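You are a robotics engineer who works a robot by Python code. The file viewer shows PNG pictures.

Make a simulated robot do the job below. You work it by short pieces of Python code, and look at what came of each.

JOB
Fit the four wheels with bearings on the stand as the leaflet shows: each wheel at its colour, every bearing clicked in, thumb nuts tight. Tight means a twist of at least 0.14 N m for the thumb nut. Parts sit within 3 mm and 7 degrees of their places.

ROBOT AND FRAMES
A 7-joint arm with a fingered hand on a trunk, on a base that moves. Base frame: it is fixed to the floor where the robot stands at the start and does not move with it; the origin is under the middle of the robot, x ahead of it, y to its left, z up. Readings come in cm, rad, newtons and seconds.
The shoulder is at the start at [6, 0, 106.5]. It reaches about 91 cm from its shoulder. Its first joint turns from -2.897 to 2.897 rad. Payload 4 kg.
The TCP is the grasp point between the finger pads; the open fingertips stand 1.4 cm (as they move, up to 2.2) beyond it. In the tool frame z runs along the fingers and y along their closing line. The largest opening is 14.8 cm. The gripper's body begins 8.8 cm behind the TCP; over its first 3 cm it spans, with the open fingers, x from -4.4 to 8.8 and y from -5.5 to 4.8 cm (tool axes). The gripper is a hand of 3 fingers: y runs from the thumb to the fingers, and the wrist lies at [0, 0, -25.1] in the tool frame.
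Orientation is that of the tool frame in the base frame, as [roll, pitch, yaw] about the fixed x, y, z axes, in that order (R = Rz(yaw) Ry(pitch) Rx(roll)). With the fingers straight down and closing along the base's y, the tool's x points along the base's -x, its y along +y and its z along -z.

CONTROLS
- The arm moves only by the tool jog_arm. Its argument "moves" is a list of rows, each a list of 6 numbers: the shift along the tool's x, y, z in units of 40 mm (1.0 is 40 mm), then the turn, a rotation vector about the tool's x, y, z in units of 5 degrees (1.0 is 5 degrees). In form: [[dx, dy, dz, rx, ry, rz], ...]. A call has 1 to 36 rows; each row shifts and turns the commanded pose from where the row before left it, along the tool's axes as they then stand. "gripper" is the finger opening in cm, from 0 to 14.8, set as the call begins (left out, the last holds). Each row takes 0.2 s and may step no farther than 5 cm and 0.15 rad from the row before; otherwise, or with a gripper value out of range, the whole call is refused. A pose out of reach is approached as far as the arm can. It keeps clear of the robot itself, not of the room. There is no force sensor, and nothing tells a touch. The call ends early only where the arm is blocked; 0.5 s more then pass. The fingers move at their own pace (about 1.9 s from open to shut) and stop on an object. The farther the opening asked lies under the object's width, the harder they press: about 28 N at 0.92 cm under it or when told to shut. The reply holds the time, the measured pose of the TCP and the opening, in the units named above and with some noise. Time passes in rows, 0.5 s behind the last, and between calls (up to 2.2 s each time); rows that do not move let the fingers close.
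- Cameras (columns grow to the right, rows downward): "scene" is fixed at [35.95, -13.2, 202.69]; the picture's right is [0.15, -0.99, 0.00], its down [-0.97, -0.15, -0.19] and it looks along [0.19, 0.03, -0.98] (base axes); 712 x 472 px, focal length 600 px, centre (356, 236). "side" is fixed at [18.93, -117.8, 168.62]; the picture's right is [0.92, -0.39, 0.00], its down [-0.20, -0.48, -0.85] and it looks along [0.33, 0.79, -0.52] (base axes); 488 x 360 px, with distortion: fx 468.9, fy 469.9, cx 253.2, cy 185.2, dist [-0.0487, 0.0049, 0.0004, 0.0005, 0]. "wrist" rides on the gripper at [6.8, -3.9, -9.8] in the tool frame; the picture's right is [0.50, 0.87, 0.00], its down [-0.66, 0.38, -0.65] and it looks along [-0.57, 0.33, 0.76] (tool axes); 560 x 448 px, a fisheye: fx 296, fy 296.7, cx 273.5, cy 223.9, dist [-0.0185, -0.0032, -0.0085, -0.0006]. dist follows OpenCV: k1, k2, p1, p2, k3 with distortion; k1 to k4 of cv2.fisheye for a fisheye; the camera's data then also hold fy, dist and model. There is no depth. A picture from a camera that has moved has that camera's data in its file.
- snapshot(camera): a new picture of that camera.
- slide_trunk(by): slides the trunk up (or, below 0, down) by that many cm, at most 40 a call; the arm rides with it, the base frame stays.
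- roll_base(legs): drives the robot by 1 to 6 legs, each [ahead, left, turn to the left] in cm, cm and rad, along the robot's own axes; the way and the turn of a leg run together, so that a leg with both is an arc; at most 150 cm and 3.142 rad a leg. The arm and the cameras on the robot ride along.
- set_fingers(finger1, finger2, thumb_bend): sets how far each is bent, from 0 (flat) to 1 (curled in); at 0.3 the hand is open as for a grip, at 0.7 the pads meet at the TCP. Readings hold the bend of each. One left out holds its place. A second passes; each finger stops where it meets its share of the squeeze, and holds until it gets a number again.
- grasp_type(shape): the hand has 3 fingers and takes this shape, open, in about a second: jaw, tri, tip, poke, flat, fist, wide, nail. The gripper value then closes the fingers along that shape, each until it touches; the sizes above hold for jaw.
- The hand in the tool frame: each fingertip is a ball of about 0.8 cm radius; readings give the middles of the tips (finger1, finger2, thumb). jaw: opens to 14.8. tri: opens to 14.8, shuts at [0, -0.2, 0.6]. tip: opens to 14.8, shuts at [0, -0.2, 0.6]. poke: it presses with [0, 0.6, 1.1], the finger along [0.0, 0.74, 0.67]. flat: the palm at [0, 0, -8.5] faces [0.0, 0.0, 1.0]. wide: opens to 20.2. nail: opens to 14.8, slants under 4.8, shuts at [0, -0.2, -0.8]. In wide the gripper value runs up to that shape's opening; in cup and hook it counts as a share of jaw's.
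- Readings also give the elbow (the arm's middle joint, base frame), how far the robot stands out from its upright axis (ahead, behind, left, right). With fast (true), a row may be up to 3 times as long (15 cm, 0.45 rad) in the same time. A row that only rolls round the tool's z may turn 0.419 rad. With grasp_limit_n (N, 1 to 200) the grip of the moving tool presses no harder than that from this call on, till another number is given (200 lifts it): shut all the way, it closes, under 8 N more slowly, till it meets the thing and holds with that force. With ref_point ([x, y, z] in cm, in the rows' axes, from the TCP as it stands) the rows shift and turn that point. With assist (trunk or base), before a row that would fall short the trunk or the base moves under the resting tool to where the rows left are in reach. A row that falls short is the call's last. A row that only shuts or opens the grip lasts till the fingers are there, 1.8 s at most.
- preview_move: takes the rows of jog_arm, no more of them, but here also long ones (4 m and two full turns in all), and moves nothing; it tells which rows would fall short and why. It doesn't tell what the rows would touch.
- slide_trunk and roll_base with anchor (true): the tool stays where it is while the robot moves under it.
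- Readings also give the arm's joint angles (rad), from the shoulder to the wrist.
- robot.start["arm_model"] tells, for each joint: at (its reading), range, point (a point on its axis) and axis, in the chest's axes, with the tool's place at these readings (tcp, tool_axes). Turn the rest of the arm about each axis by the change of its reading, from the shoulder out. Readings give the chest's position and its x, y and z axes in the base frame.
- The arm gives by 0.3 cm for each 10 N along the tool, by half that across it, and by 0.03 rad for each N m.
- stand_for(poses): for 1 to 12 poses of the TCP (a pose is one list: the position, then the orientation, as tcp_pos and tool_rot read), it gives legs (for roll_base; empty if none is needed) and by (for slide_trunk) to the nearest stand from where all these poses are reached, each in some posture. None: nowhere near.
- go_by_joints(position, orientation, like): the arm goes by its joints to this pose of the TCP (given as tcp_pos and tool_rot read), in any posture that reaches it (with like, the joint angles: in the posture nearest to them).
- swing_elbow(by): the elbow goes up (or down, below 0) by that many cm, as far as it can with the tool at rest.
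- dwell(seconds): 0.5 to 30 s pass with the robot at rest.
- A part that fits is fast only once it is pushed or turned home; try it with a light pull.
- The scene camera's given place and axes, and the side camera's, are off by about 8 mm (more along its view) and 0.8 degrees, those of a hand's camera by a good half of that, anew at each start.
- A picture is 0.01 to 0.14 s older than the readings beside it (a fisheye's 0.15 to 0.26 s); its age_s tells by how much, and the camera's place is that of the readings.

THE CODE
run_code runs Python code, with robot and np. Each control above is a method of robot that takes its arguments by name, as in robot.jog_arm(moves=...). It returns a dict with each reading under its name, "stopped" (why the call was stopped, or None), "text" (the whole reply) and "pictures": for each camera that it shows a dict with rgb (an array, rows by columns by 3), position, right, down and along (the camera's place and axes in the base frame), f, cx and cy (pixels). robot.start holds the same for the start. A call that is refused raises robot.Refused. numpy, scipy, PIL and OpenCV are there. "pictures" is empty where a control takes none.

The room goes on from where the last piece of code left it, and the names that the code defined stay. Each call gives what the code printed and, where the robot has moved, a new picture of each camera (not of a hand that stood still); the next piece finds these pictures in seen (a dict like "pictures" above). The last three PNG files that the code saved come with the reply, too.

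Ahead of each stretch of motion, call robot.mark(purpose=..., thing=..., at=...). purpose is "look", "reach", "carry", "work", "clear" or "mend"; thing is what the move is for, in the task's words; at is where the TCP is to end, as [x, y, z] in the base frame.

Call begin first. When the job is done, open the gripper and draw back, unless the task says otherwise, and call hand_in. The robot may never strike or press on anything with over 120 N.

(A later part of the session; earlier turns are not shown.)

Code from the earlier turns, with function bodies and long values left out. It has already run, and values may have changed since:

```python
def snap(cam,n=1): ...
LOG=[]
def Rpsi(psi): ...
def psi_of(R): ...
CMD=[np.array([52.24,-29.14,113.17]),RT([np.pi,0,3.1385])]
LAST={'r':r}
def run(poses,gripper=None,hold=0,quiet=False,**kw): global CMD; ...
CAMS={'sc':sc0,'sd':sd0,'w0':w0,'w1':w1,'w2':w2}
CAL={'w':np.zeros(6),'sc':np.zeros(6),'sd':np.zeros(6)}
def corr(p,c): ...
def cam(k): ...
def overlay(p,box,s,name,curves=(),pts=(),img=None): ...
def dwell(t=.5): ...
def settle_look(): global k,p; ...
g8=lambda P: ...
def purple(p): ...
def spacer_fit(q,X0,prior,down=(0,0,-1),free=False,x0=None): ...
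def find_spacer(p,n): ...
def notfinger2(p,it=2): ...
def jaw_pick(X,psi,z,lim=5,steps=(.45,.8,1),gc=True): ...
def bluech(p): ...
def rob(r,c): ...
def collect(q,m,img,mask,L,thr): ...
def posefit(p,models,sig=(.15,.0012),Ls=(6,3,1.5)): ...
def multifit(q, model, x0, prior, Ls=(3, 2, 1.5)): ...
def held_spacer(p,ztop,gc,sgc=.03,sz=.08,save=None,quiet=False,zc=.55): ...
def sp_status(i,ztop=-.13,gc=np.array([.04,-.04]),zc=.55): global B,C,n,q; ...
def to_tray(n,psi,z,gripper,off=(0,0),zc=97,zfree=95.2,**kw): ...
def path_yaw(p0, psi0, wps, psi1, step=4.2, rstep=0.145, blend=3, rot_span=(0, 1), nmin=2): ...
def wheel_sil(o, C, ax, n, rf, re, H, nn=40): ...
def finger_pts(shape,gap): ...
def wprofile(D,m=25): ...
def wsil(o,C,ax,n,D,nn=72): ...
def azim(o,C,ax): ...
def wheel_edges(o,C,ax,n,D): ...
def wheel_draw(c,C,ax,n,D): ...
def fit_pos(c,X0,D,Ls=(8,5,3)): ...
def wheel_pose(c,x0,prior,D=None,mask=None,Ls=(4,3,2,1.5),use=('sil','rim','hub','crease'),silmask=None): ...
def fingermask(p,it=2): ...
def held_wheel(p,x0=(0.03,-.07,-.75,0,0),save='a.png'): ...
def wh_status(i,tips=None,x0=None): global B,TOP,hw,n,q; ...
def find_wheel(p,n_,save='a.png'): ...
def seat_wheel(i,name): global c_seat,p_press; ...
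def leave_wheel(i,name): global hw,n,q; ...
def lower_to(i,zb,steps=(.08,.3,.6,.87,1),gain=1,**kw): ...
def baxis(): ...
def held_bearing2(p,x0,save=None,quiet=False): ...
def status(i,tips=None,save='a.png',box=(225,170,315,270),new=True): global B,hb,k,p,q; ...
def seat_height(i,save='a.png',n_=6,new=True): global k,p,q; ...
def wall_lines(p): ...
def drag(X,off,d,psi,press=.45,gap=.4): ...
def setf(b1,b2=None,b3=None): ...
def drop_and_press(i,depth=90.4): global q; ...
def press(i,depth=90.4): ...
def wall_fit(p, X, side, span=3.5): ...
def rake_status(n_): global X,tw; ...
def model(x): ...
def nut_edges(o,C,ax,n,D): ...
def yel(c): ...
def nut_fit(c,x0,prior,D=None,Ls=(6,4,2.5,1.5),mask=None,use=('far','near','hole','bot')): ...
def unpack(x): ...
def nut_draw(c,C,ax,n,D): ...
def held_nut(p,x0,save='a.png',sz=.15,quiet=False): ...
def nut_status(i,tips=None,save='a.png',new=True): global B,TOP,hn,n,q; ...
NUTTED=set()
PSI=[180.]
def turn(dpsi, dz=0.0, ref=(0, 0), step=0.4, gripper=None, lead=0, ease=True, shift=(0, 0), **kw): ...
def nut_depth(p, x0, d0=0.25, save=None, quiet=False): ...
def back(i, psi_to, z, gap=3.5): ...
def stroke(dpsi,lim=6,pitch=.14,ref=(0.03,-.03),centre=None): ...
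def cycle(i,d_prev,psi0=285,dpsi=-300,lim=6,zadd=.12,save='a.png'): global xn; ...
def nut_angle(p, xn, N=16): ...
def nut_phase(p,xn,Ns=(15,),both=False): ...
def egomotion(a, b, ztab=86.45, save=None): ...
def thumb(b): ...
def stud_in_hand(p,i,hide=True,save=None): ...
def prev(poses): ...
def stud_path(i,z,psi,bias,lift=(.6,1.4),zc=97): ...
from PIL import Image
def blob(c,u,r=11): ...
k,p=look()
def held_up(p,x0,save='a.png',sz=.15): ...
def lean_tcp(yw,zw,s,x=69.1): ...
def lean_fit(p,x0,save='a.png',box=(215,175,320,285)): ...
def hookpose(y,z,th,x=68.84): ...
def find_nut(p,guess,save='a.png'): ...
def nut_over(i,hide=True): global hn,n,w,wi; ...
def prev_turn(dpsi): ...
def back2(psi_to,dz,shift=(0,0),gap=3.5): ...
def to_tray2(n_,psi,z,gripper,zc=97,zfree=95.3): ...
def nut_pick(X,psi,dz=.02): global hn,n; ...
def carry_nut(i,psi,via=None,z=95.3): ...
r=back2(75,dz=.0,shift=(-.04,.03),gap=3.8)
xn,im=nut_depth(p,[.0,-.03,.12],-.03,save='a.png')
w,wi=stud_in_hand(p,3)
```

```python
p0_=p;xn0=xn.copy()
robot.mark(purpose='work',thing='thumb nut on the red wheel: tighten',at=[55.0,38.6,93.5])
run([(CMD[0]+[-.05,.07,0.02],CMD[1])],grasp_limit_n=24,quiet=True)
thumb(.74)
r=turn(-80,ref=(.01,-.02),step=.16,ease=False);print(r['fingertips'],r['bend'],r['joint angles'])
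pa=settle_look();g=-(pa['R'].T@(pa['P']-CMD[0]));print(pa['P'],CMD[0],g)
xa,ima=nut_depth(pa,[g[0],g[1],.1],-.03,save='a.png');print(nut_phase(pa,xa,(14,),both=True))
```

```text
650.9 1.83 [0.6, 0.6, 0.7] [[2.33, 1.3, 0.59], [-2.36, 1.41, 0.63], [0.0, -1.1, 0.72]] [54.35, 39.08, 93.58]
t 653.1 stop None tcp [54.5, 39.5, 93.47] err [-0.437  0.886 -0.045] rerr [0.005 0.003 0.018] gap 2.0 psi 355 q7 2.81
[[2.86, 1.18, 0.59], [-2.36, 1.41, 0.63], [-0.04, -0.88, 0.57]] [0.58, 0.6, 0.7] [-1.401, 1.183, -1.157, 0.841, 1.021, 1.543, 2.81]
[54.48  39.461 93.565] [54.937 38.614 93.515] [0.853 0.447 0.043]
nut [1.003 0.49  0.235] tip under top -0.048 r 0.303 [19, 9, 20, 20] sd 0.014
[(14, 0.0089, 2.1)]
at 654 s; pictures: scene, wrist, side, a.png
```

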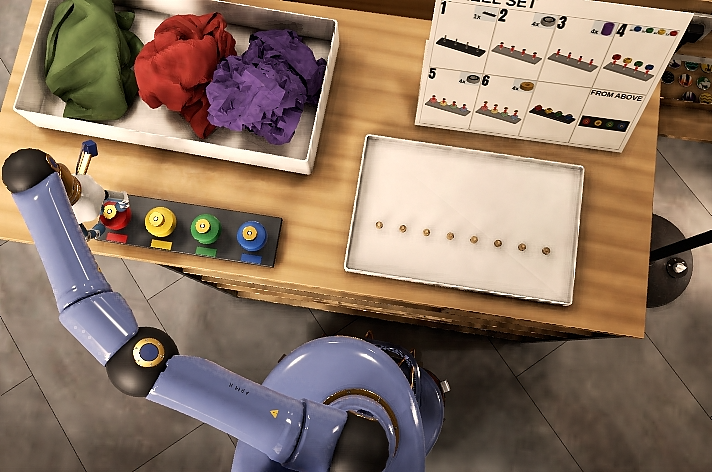

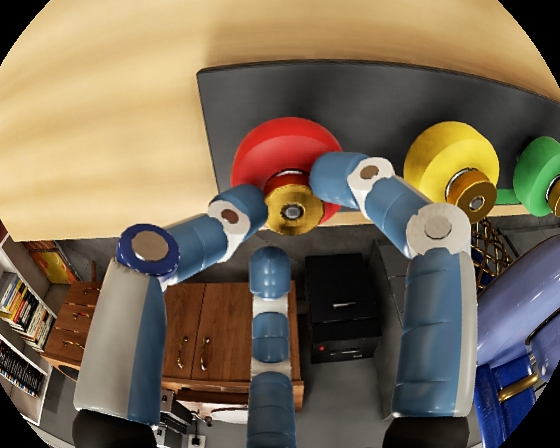

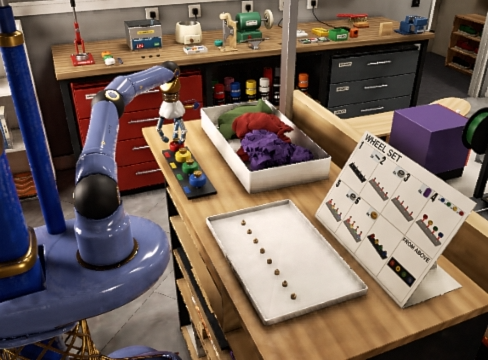

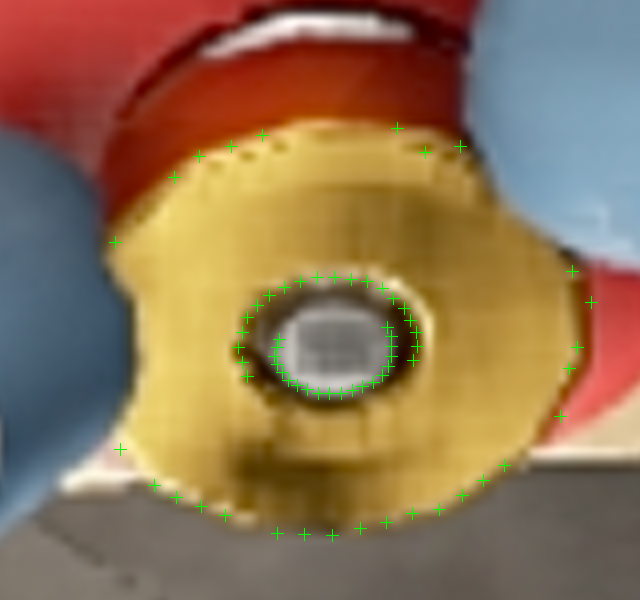

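```python
robot.mark(purpose='clear',thing='thumb nut on the red wheel',at=[54.95,38.6,95.3])
r=run([],gripper=4.4,hold=2);pb=settle_look()
xb,imb=nut_depth(pb,[.05,0,.1],-.03,save='b.png');print(nut_phase(pb,xb,(14,),both=True),pb['P'],LAST['r']['finger_gap'],'spring-back',xa[:3]-xb[:3])
NUTTED.add(3)
for d in LOG:
    if 410<d['clock']<456: print(d['clock'],d['shape'],d['finger_gap'],round(psi_of(d['cmd'][1])),d['fingertips'][0][:2],d['fingertips'][1][:2],end=' | ')
print()
for k_,v_ in CAMS.items():
    if 'st' in v_ and 415<v_['st']['clock']<456:
        c_=cam(k_);st=v_['st']
        try:
            x0=[.5,.5,.1] if 450<st['clock']<454.2 else [.05,-.03,.1]
            x_,_=nut_depth(c_,x0,-.03,save=None,quiet=True)
            print(k_,st['clock'],st['finger_gap'],round(psi_of(st['cmd'][1])),x_[:4],nut_phase(c_,x_,(14,),both=True))
        except Exception as e: print(k_,e)
```

```text
t 655.3 stop None tcp [55.1, 38.63, 93.61] err [0.163 0.016 0.095] rerr [ 0.002 -0.    -0.002] gap 4.56 psi 355 q7 2.812
nut [-0.067  0.151  0.299] tip under top -0.022 r 0.310 [26, 22, 20, 20] sd 0.013
[(14, 0.0142, 4.8)] [55.072 38.675 93.56 ] 4.4 spring-back [ 1.07   0.339 -0.064]
410.4 jaw 3.5 285 [2.16, 1.36] [-2.21, 1.25] | 411.3 jaw 2.19 285 [1.74, 0.99] [-1.65, 0.99] | 414.8 jaw 2.36 345 [1.53, 1.0] [-1.74, 0.91] | 419.3 jaw 3.47 285 [2.2, 1.28] [-2.22, 1.09] | 419.8 jaw 3.47 285 [2.2, 1.28] [-2.22, 1.09] | 421.0 jaw 2.22 285 [1.6, 1.01] [-1.65, 1.08] | 424.5 jaw 2.07 345 [1.66, 0.76] [-1.55, 0.77] | 428.9 jaw 3.38 285 [2.24, 1.17] [-2.22, 1.33] | 429.4 jaw 3.38 285 [2.24, 1.17] [-2.22, 1.33] | 430.3 jaw 1.93 285 [1.69, 0.97] [-1.71, 0.97] | 430.8 jaw 2.03 285 [1.64, 0.95] [-1.7, 0.94] | 431.6 jaw 2.11 270 [1.79, 0.79] [-1.47, 1.19] | 432.1 jaw 2.01 270 [1.69, 0.89] [-1.5, 1.09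] | 432.8 jaw 2.11 270 [1.6, 0.97] [-1.6, 0.6] | 434.1 jaw 2.04 240 [1.87, 0.52] [-1.29, 1.05] | 434.6 jaw 2.01 240 [1.83, 0.62] [-1.33, 0.99] | 436.1 jaw 3.69 240 [2.24, 1.24] [-2.2, 1.3] | 436.6 jaw 3.77 240 [2.28, 1.24] [-2.2, 1.3] | 437.4 jaw 1.89 240 [1.78, 1.02] [-1.79, 1.05] | 437.9 jaw 1.78 240 [1.55, 0.86] [-1.92, 1.07] | 439.5 jaw 1.64 195 [1.05, -0.68] [-1.12, 1.86] | 440.0 jaw 1.64 195 [1.05, -0.68] [-1.12, 1.86] | 441.5 jaw 3.8 195 [2.4, 1.41] [-2.27, 1.4] | 442.0 jaw 3.72 195 [2.26, 1.24] [-2.34, 1.28] | 443.3 jaw 2.12 195 [1.87, 0.94] [-1.77, 0.99] | 443.8 jaw 1.92 195 [1.87, 0.94] [-1.64, 0.92] | 444.9 jaw 1.97 195 [1.73, 0.93] [-1.48, 0.83] | 445.4 jaw 1.91 195 [1.69, 0.92] [-1.48, 0.83] | 446.9 jaw 1.92 195 [1.69, 0.92] [-1.48, 0.83] | 447.6 jaw 1.91 195 [1.69, 0.92] [-1.48, 0.83] | 448.1 jaw 1.91 195 [1.69, 0.92] [-1.48, 0.83] | 449.1 jaw 3.52 195 [2.29, 1.32] [-2.19, 1.28] | 449.6 jaw 3.88 195 [2.29, 1.32] [-2.39, 1.4] | 450.7 fingers 1.89 195 [2.29, 1.32] [-2.4, 1.25] | 451.2 fingers 1.9 195 [2.29, 1.32] [-2.4, 1.25] | 452.9 fingers 1.91 150 [2.48, 1.33] [-2.4, 1.25] | 453.4 fingers 1.89 150 [2.48, 1.33] [-2.4, 1.25] | 454.0 jaw 2.09 150 [2.66, 1.33] [-2.34, 1.43] | 454.5 jaw 5.03 150 [3.1, 1.76] [-3.06, 1.76] | 
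w152 419.8 3.47 285 [ 0.161 -0.138  0.033  0.037] [(14, 0.0122, 18.2)]
w153 424.5 2.07 345 [ 0.003  0.056  0.209 -0.041] [(14, 0.0082, 24.9)]
w154 429.4 3.38 285 [ 0.074 -0.13  -0.018 -0.04 ] [(14, 0.0127, 2.0)]
w155 430.8 2.03 285 [-0.013 -0.002  0.006 -0.04 ] [(14, 0.0126, 1.9)]
w156 432.1 2.01 270 [ 0.047  0.006  0.081 -0.076] [(14, 0.0108, 2.2)]
w157 434.6 2.01 240 [ 0.098  0.157  0.277 -0.1  ] [(14, 0.0095, 19.0)]
w158 434.6 2.01 240 [ 0.092  0.161  0.285 -0.1  ] [(14, 0.0101, 19.2)]
w159 436.6 3.77 240 [ 0.015 -0.018  0.403 -0.1  ] [(14, 0.0075, 20.4)]
w160 437.9 1.78 240 [-0.288  0.039  0.314 -0.085] [(14, 0.0157, 22.4)]
w161 439.5 1.64 195 [ 0.007 -0.082 -0.173  0.087] [(14, 0.0111, 7.6)]
w162 440.0 1.64 195 [-0.119  0.042  0.018  0.251] [(14, 0.0118, 2.9)]
w163 442.0 3.72 195 [ 0.034  0.045 -0.062 -0.051] [(14, 0.0131, 18.3)]
w164 443.8 1.92 195 [ 0.205 -0.035  0.254 -0.059] [(14, 0.012, 18.2)]
w165 445.4 1.91 195 [ 0.119  0.027  0.383 -0.063] [(14, 0.0109, 17.2)]
w166 446.9 1.92 195 [ 0.137  0.015  0.326 -0.05 ] [(14, 0.0148, 16.8)]
w167 448.1 1.91 195 [ 0.076  0.036  0.456 -0.04 ] [(14, 0.0207, 17.4)]
w168 449.6 3.88 195 [ 0.153 -0.034  0.085 -0.044] [(14, 0.0102, 18.0)]
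w169 451.2 1.9 195 [ 0.163  0.497  0.109 -0.043] [(14, 0.0106, 17.5)]
w170 453.4 1.89 150 [ 0.79   0.517  0.09  -0.065] [(14, 0.0071, 20.6)]
w171 454.5 5.03 150 [ 0.206  0.046  0.091 -0.066] [(14, 0.0065, 17.1)]
at 656 s; pictures: scene, wrist, side, b.png
```

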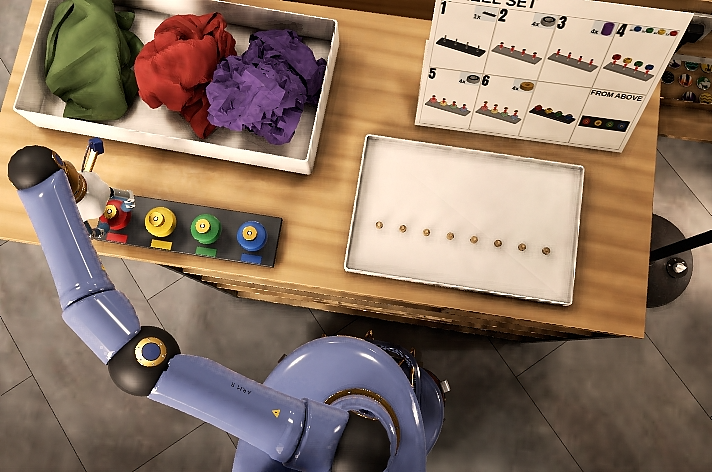

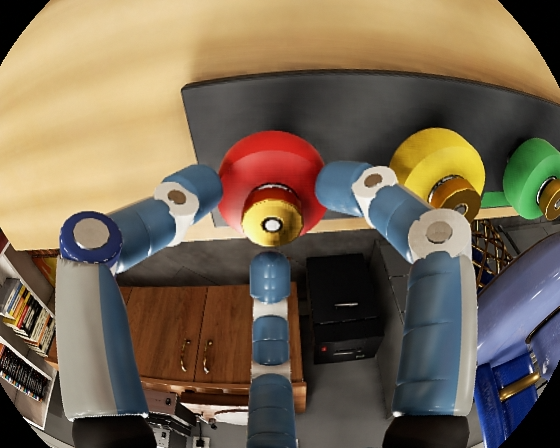

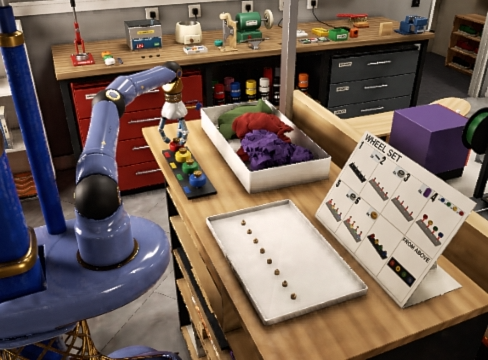

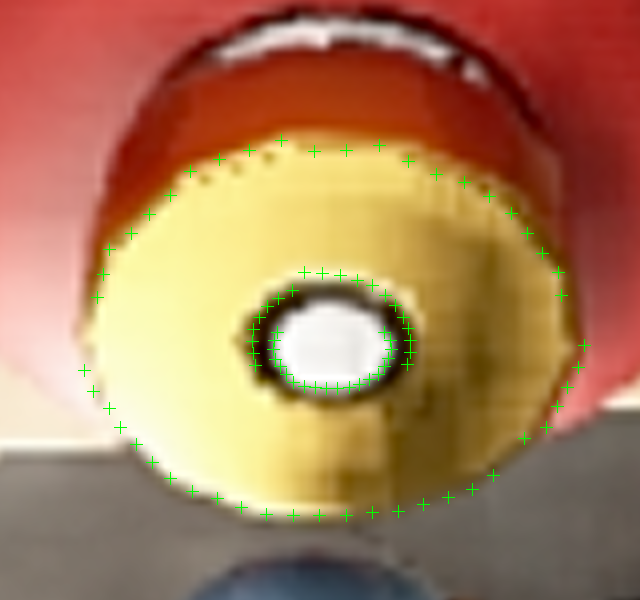

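```python
CMD[0]=CMD[0]+[.08,.02,.04]
c0=CMD[0].copy();S0=np.array([54.82,11.62])
pre=[(np.r_[c0[:2],z_],CMD[1]) for z_ in(94.2,95.3)];s=pre[-1][0]
ps=pre+path_yaw(s,PSI[0],[np.r_[s[:2]+[0,-1.5],97],np.r_[S0+[0,2],97],np.r_[S0,96],np.r_[S0,95.0]],85,blend=2.5,rot_span=(0,.9))
ps+=[(np.r_[S0,z_],Rpsi(85)) for z_ in(94.2,93.7,93.55)]
t_=prev(ps);print(len(ps),t_);assert t_.startswith('every')
robot.mark(purpose='reach',thing='thumb nut on the blue wheel',at=[54.82,11.62,93.55])
r=run(ps,gripper=3.8,grasp_limit_n=24);PSI[0]=85.
settle_look();w,wi=stud_in_hand(p,0);wt=p['R'].T@w;print('wheel rel',w,wt,wi['n'],p['P'])
xn,im=nut_depth(p,[wt[0],wt[1],.1],-.04,save='a.png');print(LAST['r']['fingertips'],nut_phase(p,xn,(14,),both=True))
```

```text
18 every row is in reach
fingertips at the last pose, as now bent (base frame): [[57.5, 12.8, 93.0], [54.5, 8.6, 93.0], [52.3, 13.3, 93.0]]
t 659.7 stop None tcp [54.74, 11.48, 93.63] err [-0.08 -0.14  0.08] rerr [-0.002  0.001 -0.001] gap 3.74 psi 85 q7 0.724
wheel rel [ 0.111  0.066 -1.5  ] [0.119 0.052 1.5  ] [21, 14] [54.64  11.563 93.601]
nut [0.082 0.109 0.271] tip under top -0.063 r 0.295 [23, 21, 20, 20] sd 0.013
[[2.34, 1.29, 0.58], [-2.27, 1.4, 0.59], [0.04, -2.63, 0.66]] [(14, 0.009, 19.2)]
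at 660 s; pictures: scene, wrist, side, a.png
```

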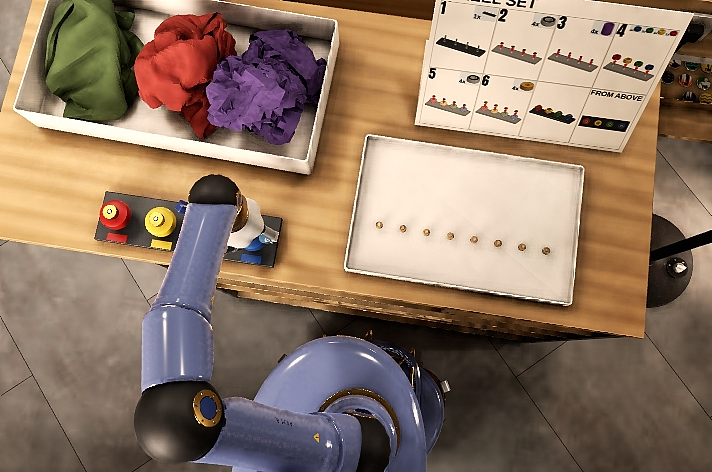

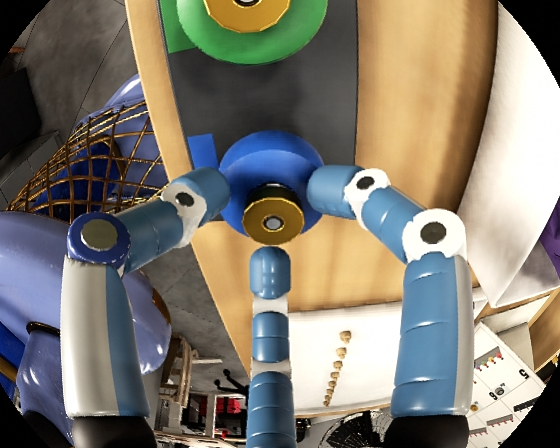

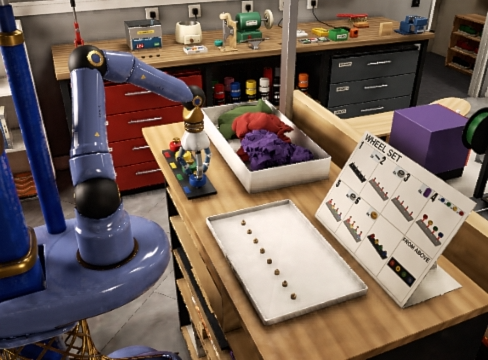

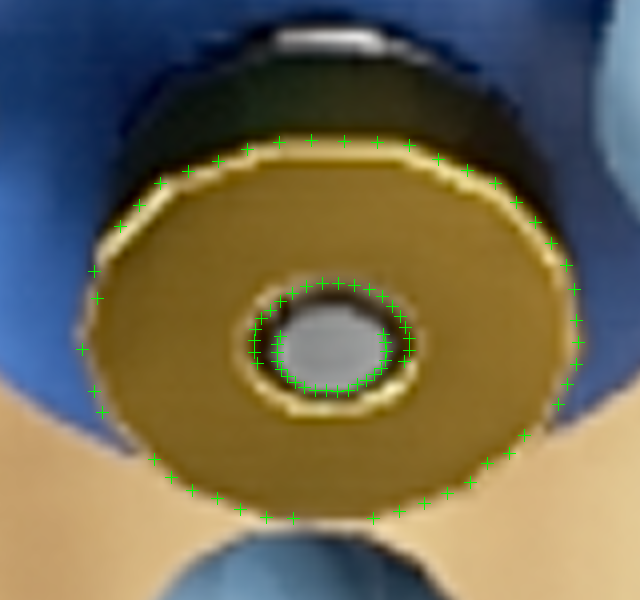

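```python
robot.mark(purpose='work',thing='thumb nut on the blue wheel: tighten',at=[54.8,11.6,93.5])
run([(CMD[0]+[.09,.06,-.09],CMD[1])],quiet=True)
thumb(.74)
r=turn(-80,ref=(.01,.0),step=.16,ease=False);print(r['fingertips'],r['bend'],r['joint angles'])
pa=settle_look();g=-(pa['R'].T@(pa['P']-CMD[0]));print(pa['P'],CMD[0],g)
xa,ima=nut_depth(pa,[g[0],g[1],.1],-.05,save='a.png');print(nut_phase(pa,xa,(14,),both=True))
```

```text
661.6 1.73 [0.6, 0.6, 0.7] [[2.34, 1.29, 0.58], [-2.27, 1.4, 0.59], [0.06, -0.87, 0.73]] [54.11, 12.02, 93.54]
t 663.8 stop None tcp [54.46, 12.52, 93.49] err [-0.447  0.828  0.03 ] rerr [0.002 0.003 0.009] gap 1.92 psi 5 q7 1.906
[[2.75, 1.21, 0.6], [-2.27, 1.4, 0.59], [0.03, -0.83, 0.67]] [0.58, 0.6, 0.7] [-1.648, 0.834, -1.381, 1.941, 0.908, 1.192, 1.906]
[54.497 12.424 93.42 ] [54.907 11.692 93.46 ] [ 0.676  0.496 -0.043]
nut [1.012 0.517 0.069] tip under top -0.044 r 0.302 [21, 10, 19, 18] sd 0.015
[(14, 0.0086, 18.9)]
at 664 s; pictures: scene, wrist, side, a.png
```

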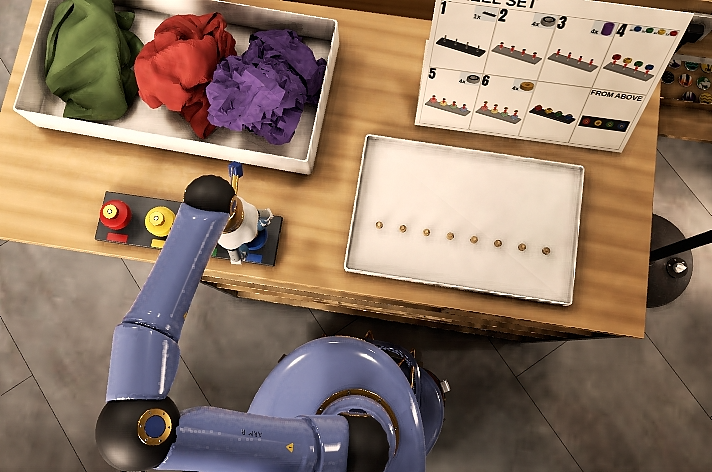

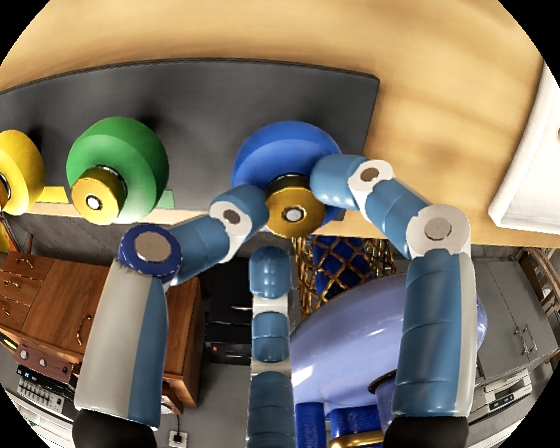

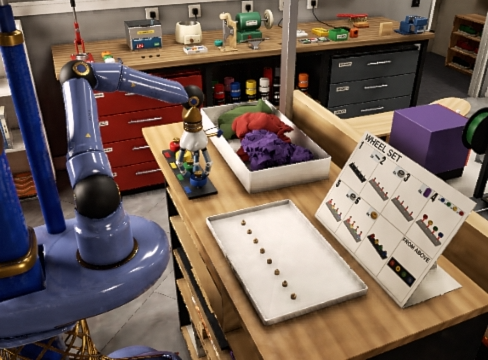

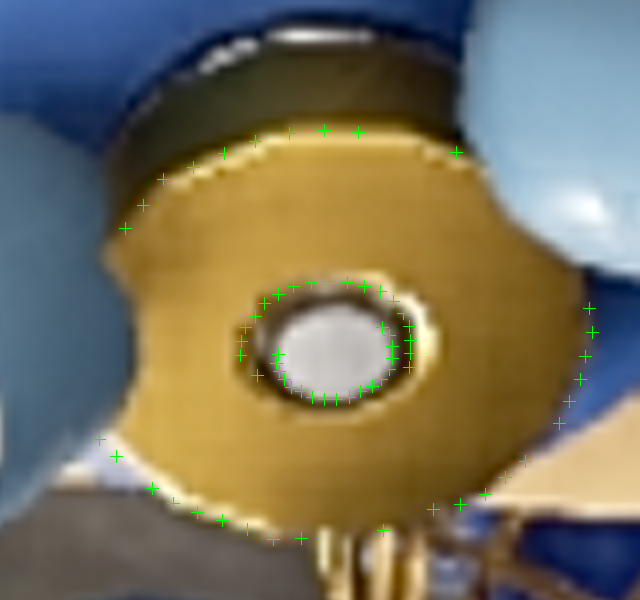

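```python
robot.mark(purpose='clear',thing='thumb nut on the blue wheel',at=[48,-4,110])
r=run([],gripper=4.4,hold=2);pb=settle_look()
xb,imb=nut_depth(pb,[.1,0,.1],-.05,save=None);print(nut_phase(pb,xb,(14,),both=True),'spring-back',xa[:3]-xb[:3])
assert np.hypot(*xb[:2])<.4
c0=CMD[0].copy()
ps=[(c0+[0,0,z_],CMD[1]) for z_ in(.8,2.2)];s=ps[-1][0]
ps+=path_yaw(s,PSI[0],[s+[0,0,7],np.array([48,-4,110.])],70,blend=5,rot_span=(.15,1))
t_=prev(ps);print(len(ps),t_);assert t_.startswith('every')
r=run(ps[:2],quiet=True);r=run(ps[2:],gripper=14.8,grasp_limit_n=200);PSI[0]=70.
dwell();s1=snap('scene',6);s2=snap('side',6);w_=snap('wrist',3);print(LAST['r']['finger_gap'])
Image.fromarray(np.vstack([overlay(s1,(85,180,295,275),5,None),overlay(s2,(150,130,255,210),10,None)])).save('a.png')
c1=corr(s1,CAL['sc']);c2=corr(s2,CAL['sd'])
old1,old2=CAMS['sc'],CAMS['sd']
Image.fromarray(np.vstack([np.hstack([old1['rgb'],np.pad(old2['rgb'],((0,112),(0,0),(0,0)))]),np.hstack([s1['rgb'],np.pad(s2['rgb'],((0,112),(0,0),(0,0)))])])).save('b.png')
```

```text
t 666.0 stop None tcp [54.74, 11.66, 93.52] err [-0.167 -0.032  0.06 ] rerr [-0.003 -0.004 -0.003] gap 4.62 psi 5 q7 1.906
nut [ 0.364 -0.032  0.065] tip under top -0.059 r 0.300 [24, 22, 19, 20] sd 0.013
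[(14, 0.0084, 17.8)] spring-back [0.648 0.549 0.003]
13 every row is in reach
fingertips at the last pose, as now bent (base frame): [[50.9, -3.5, 109.5], [46.9, -6.9, 109.5], [46.0, -1.7, 109.4]]
t 670.7 stop None tcp [47.98, -3.82, 110.14] err [-0.02  0.18  0.14] rerr [-0.002 -0.005  0.002] gap 14.75 psi 70 q7 1.588
14.75
at 671 s; pictures: scene, wrist, side, a.png, b.png
```

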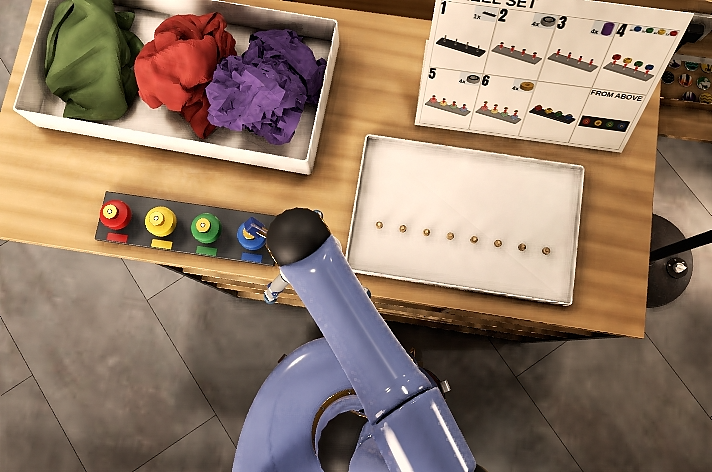

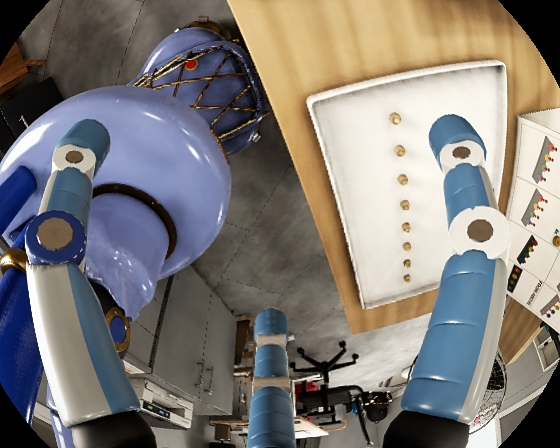

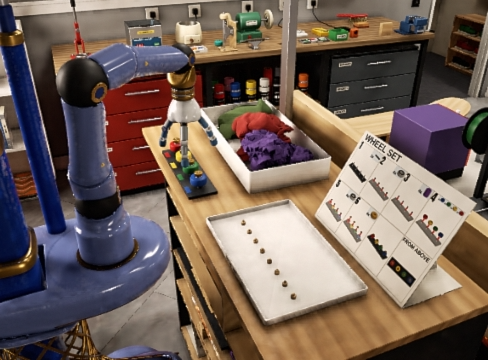

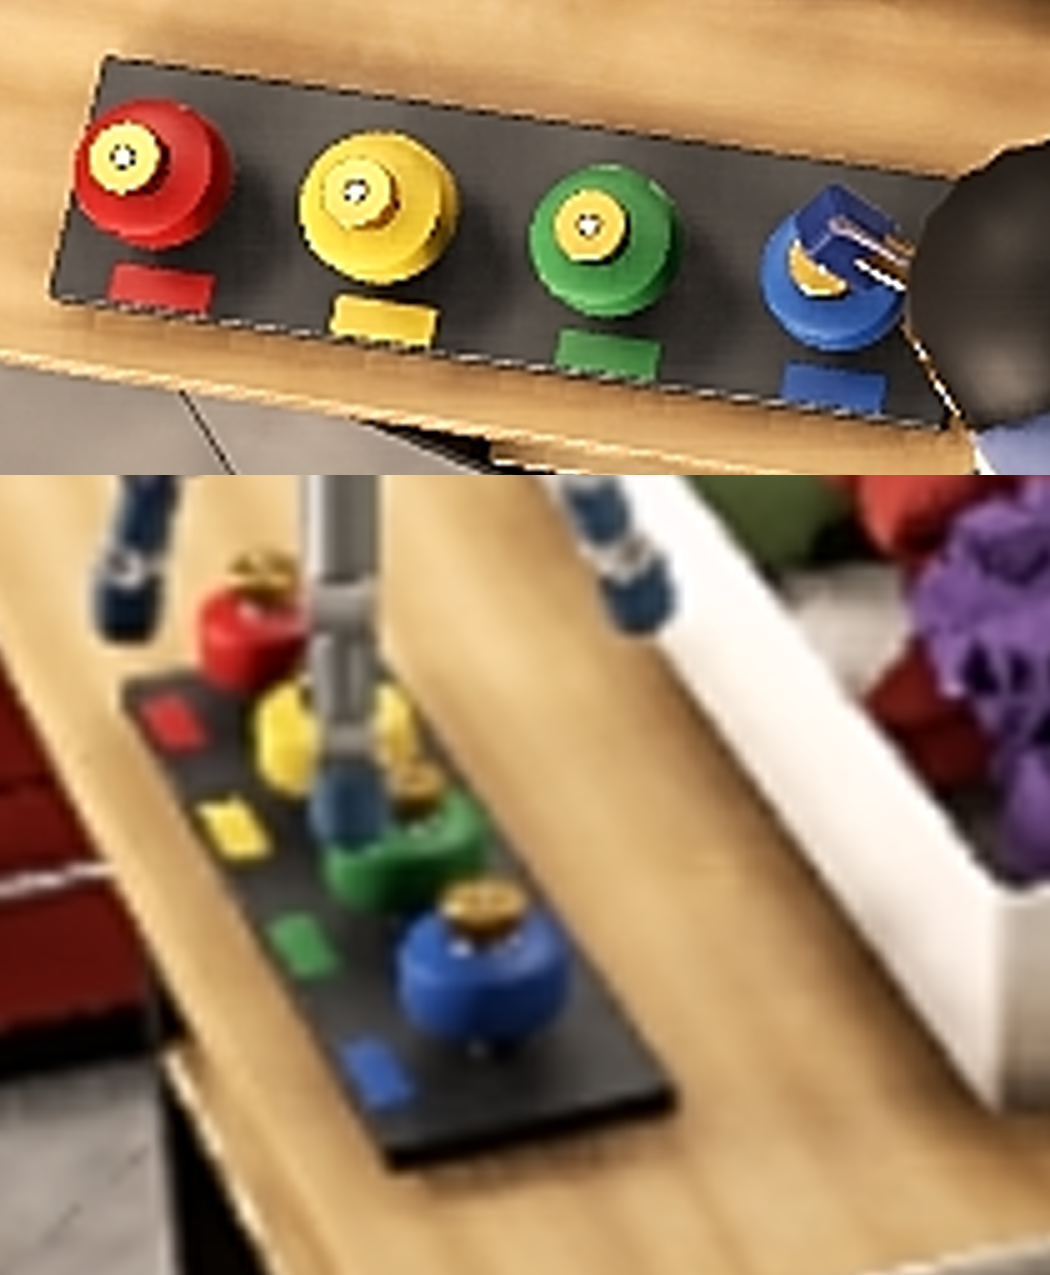

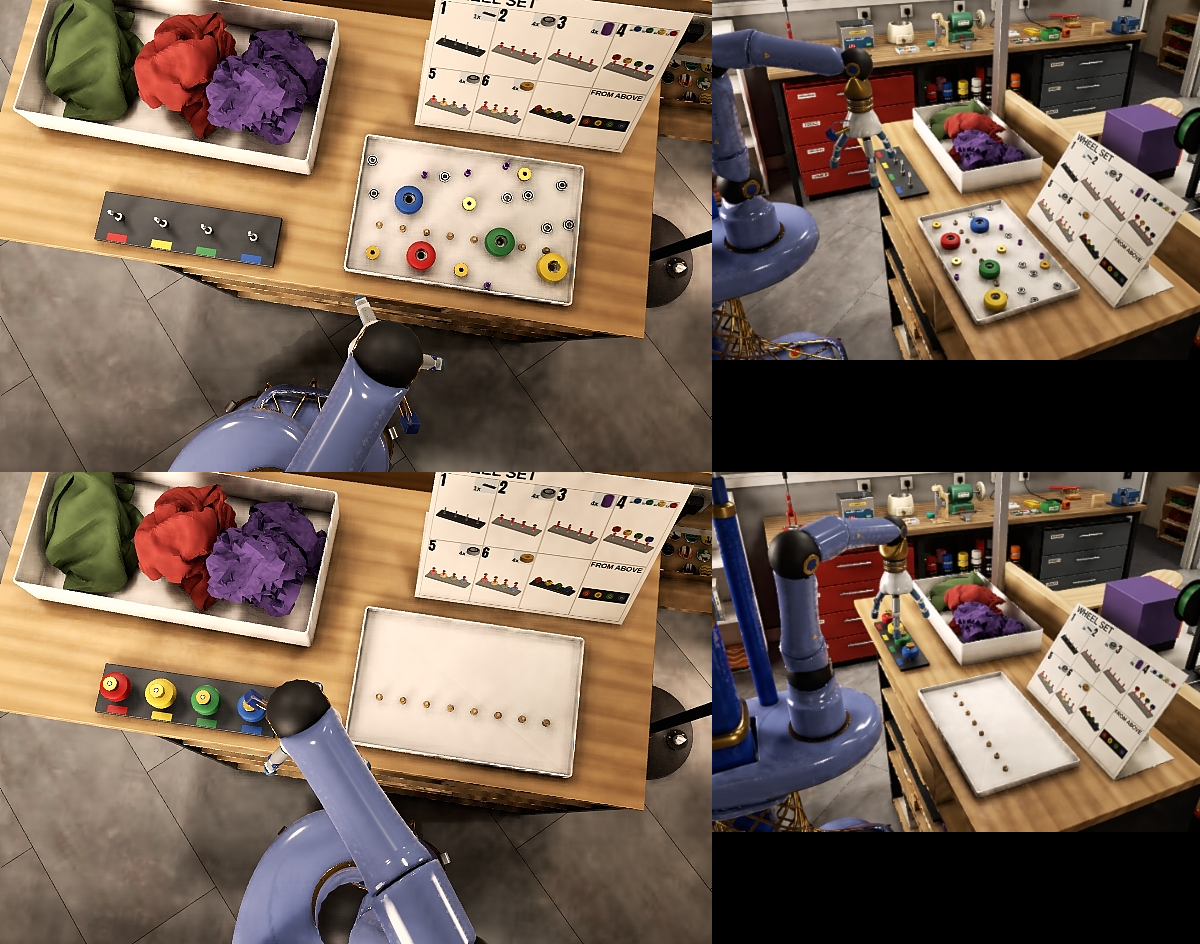

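Request:
hand_in()

```text
Handed in.
```

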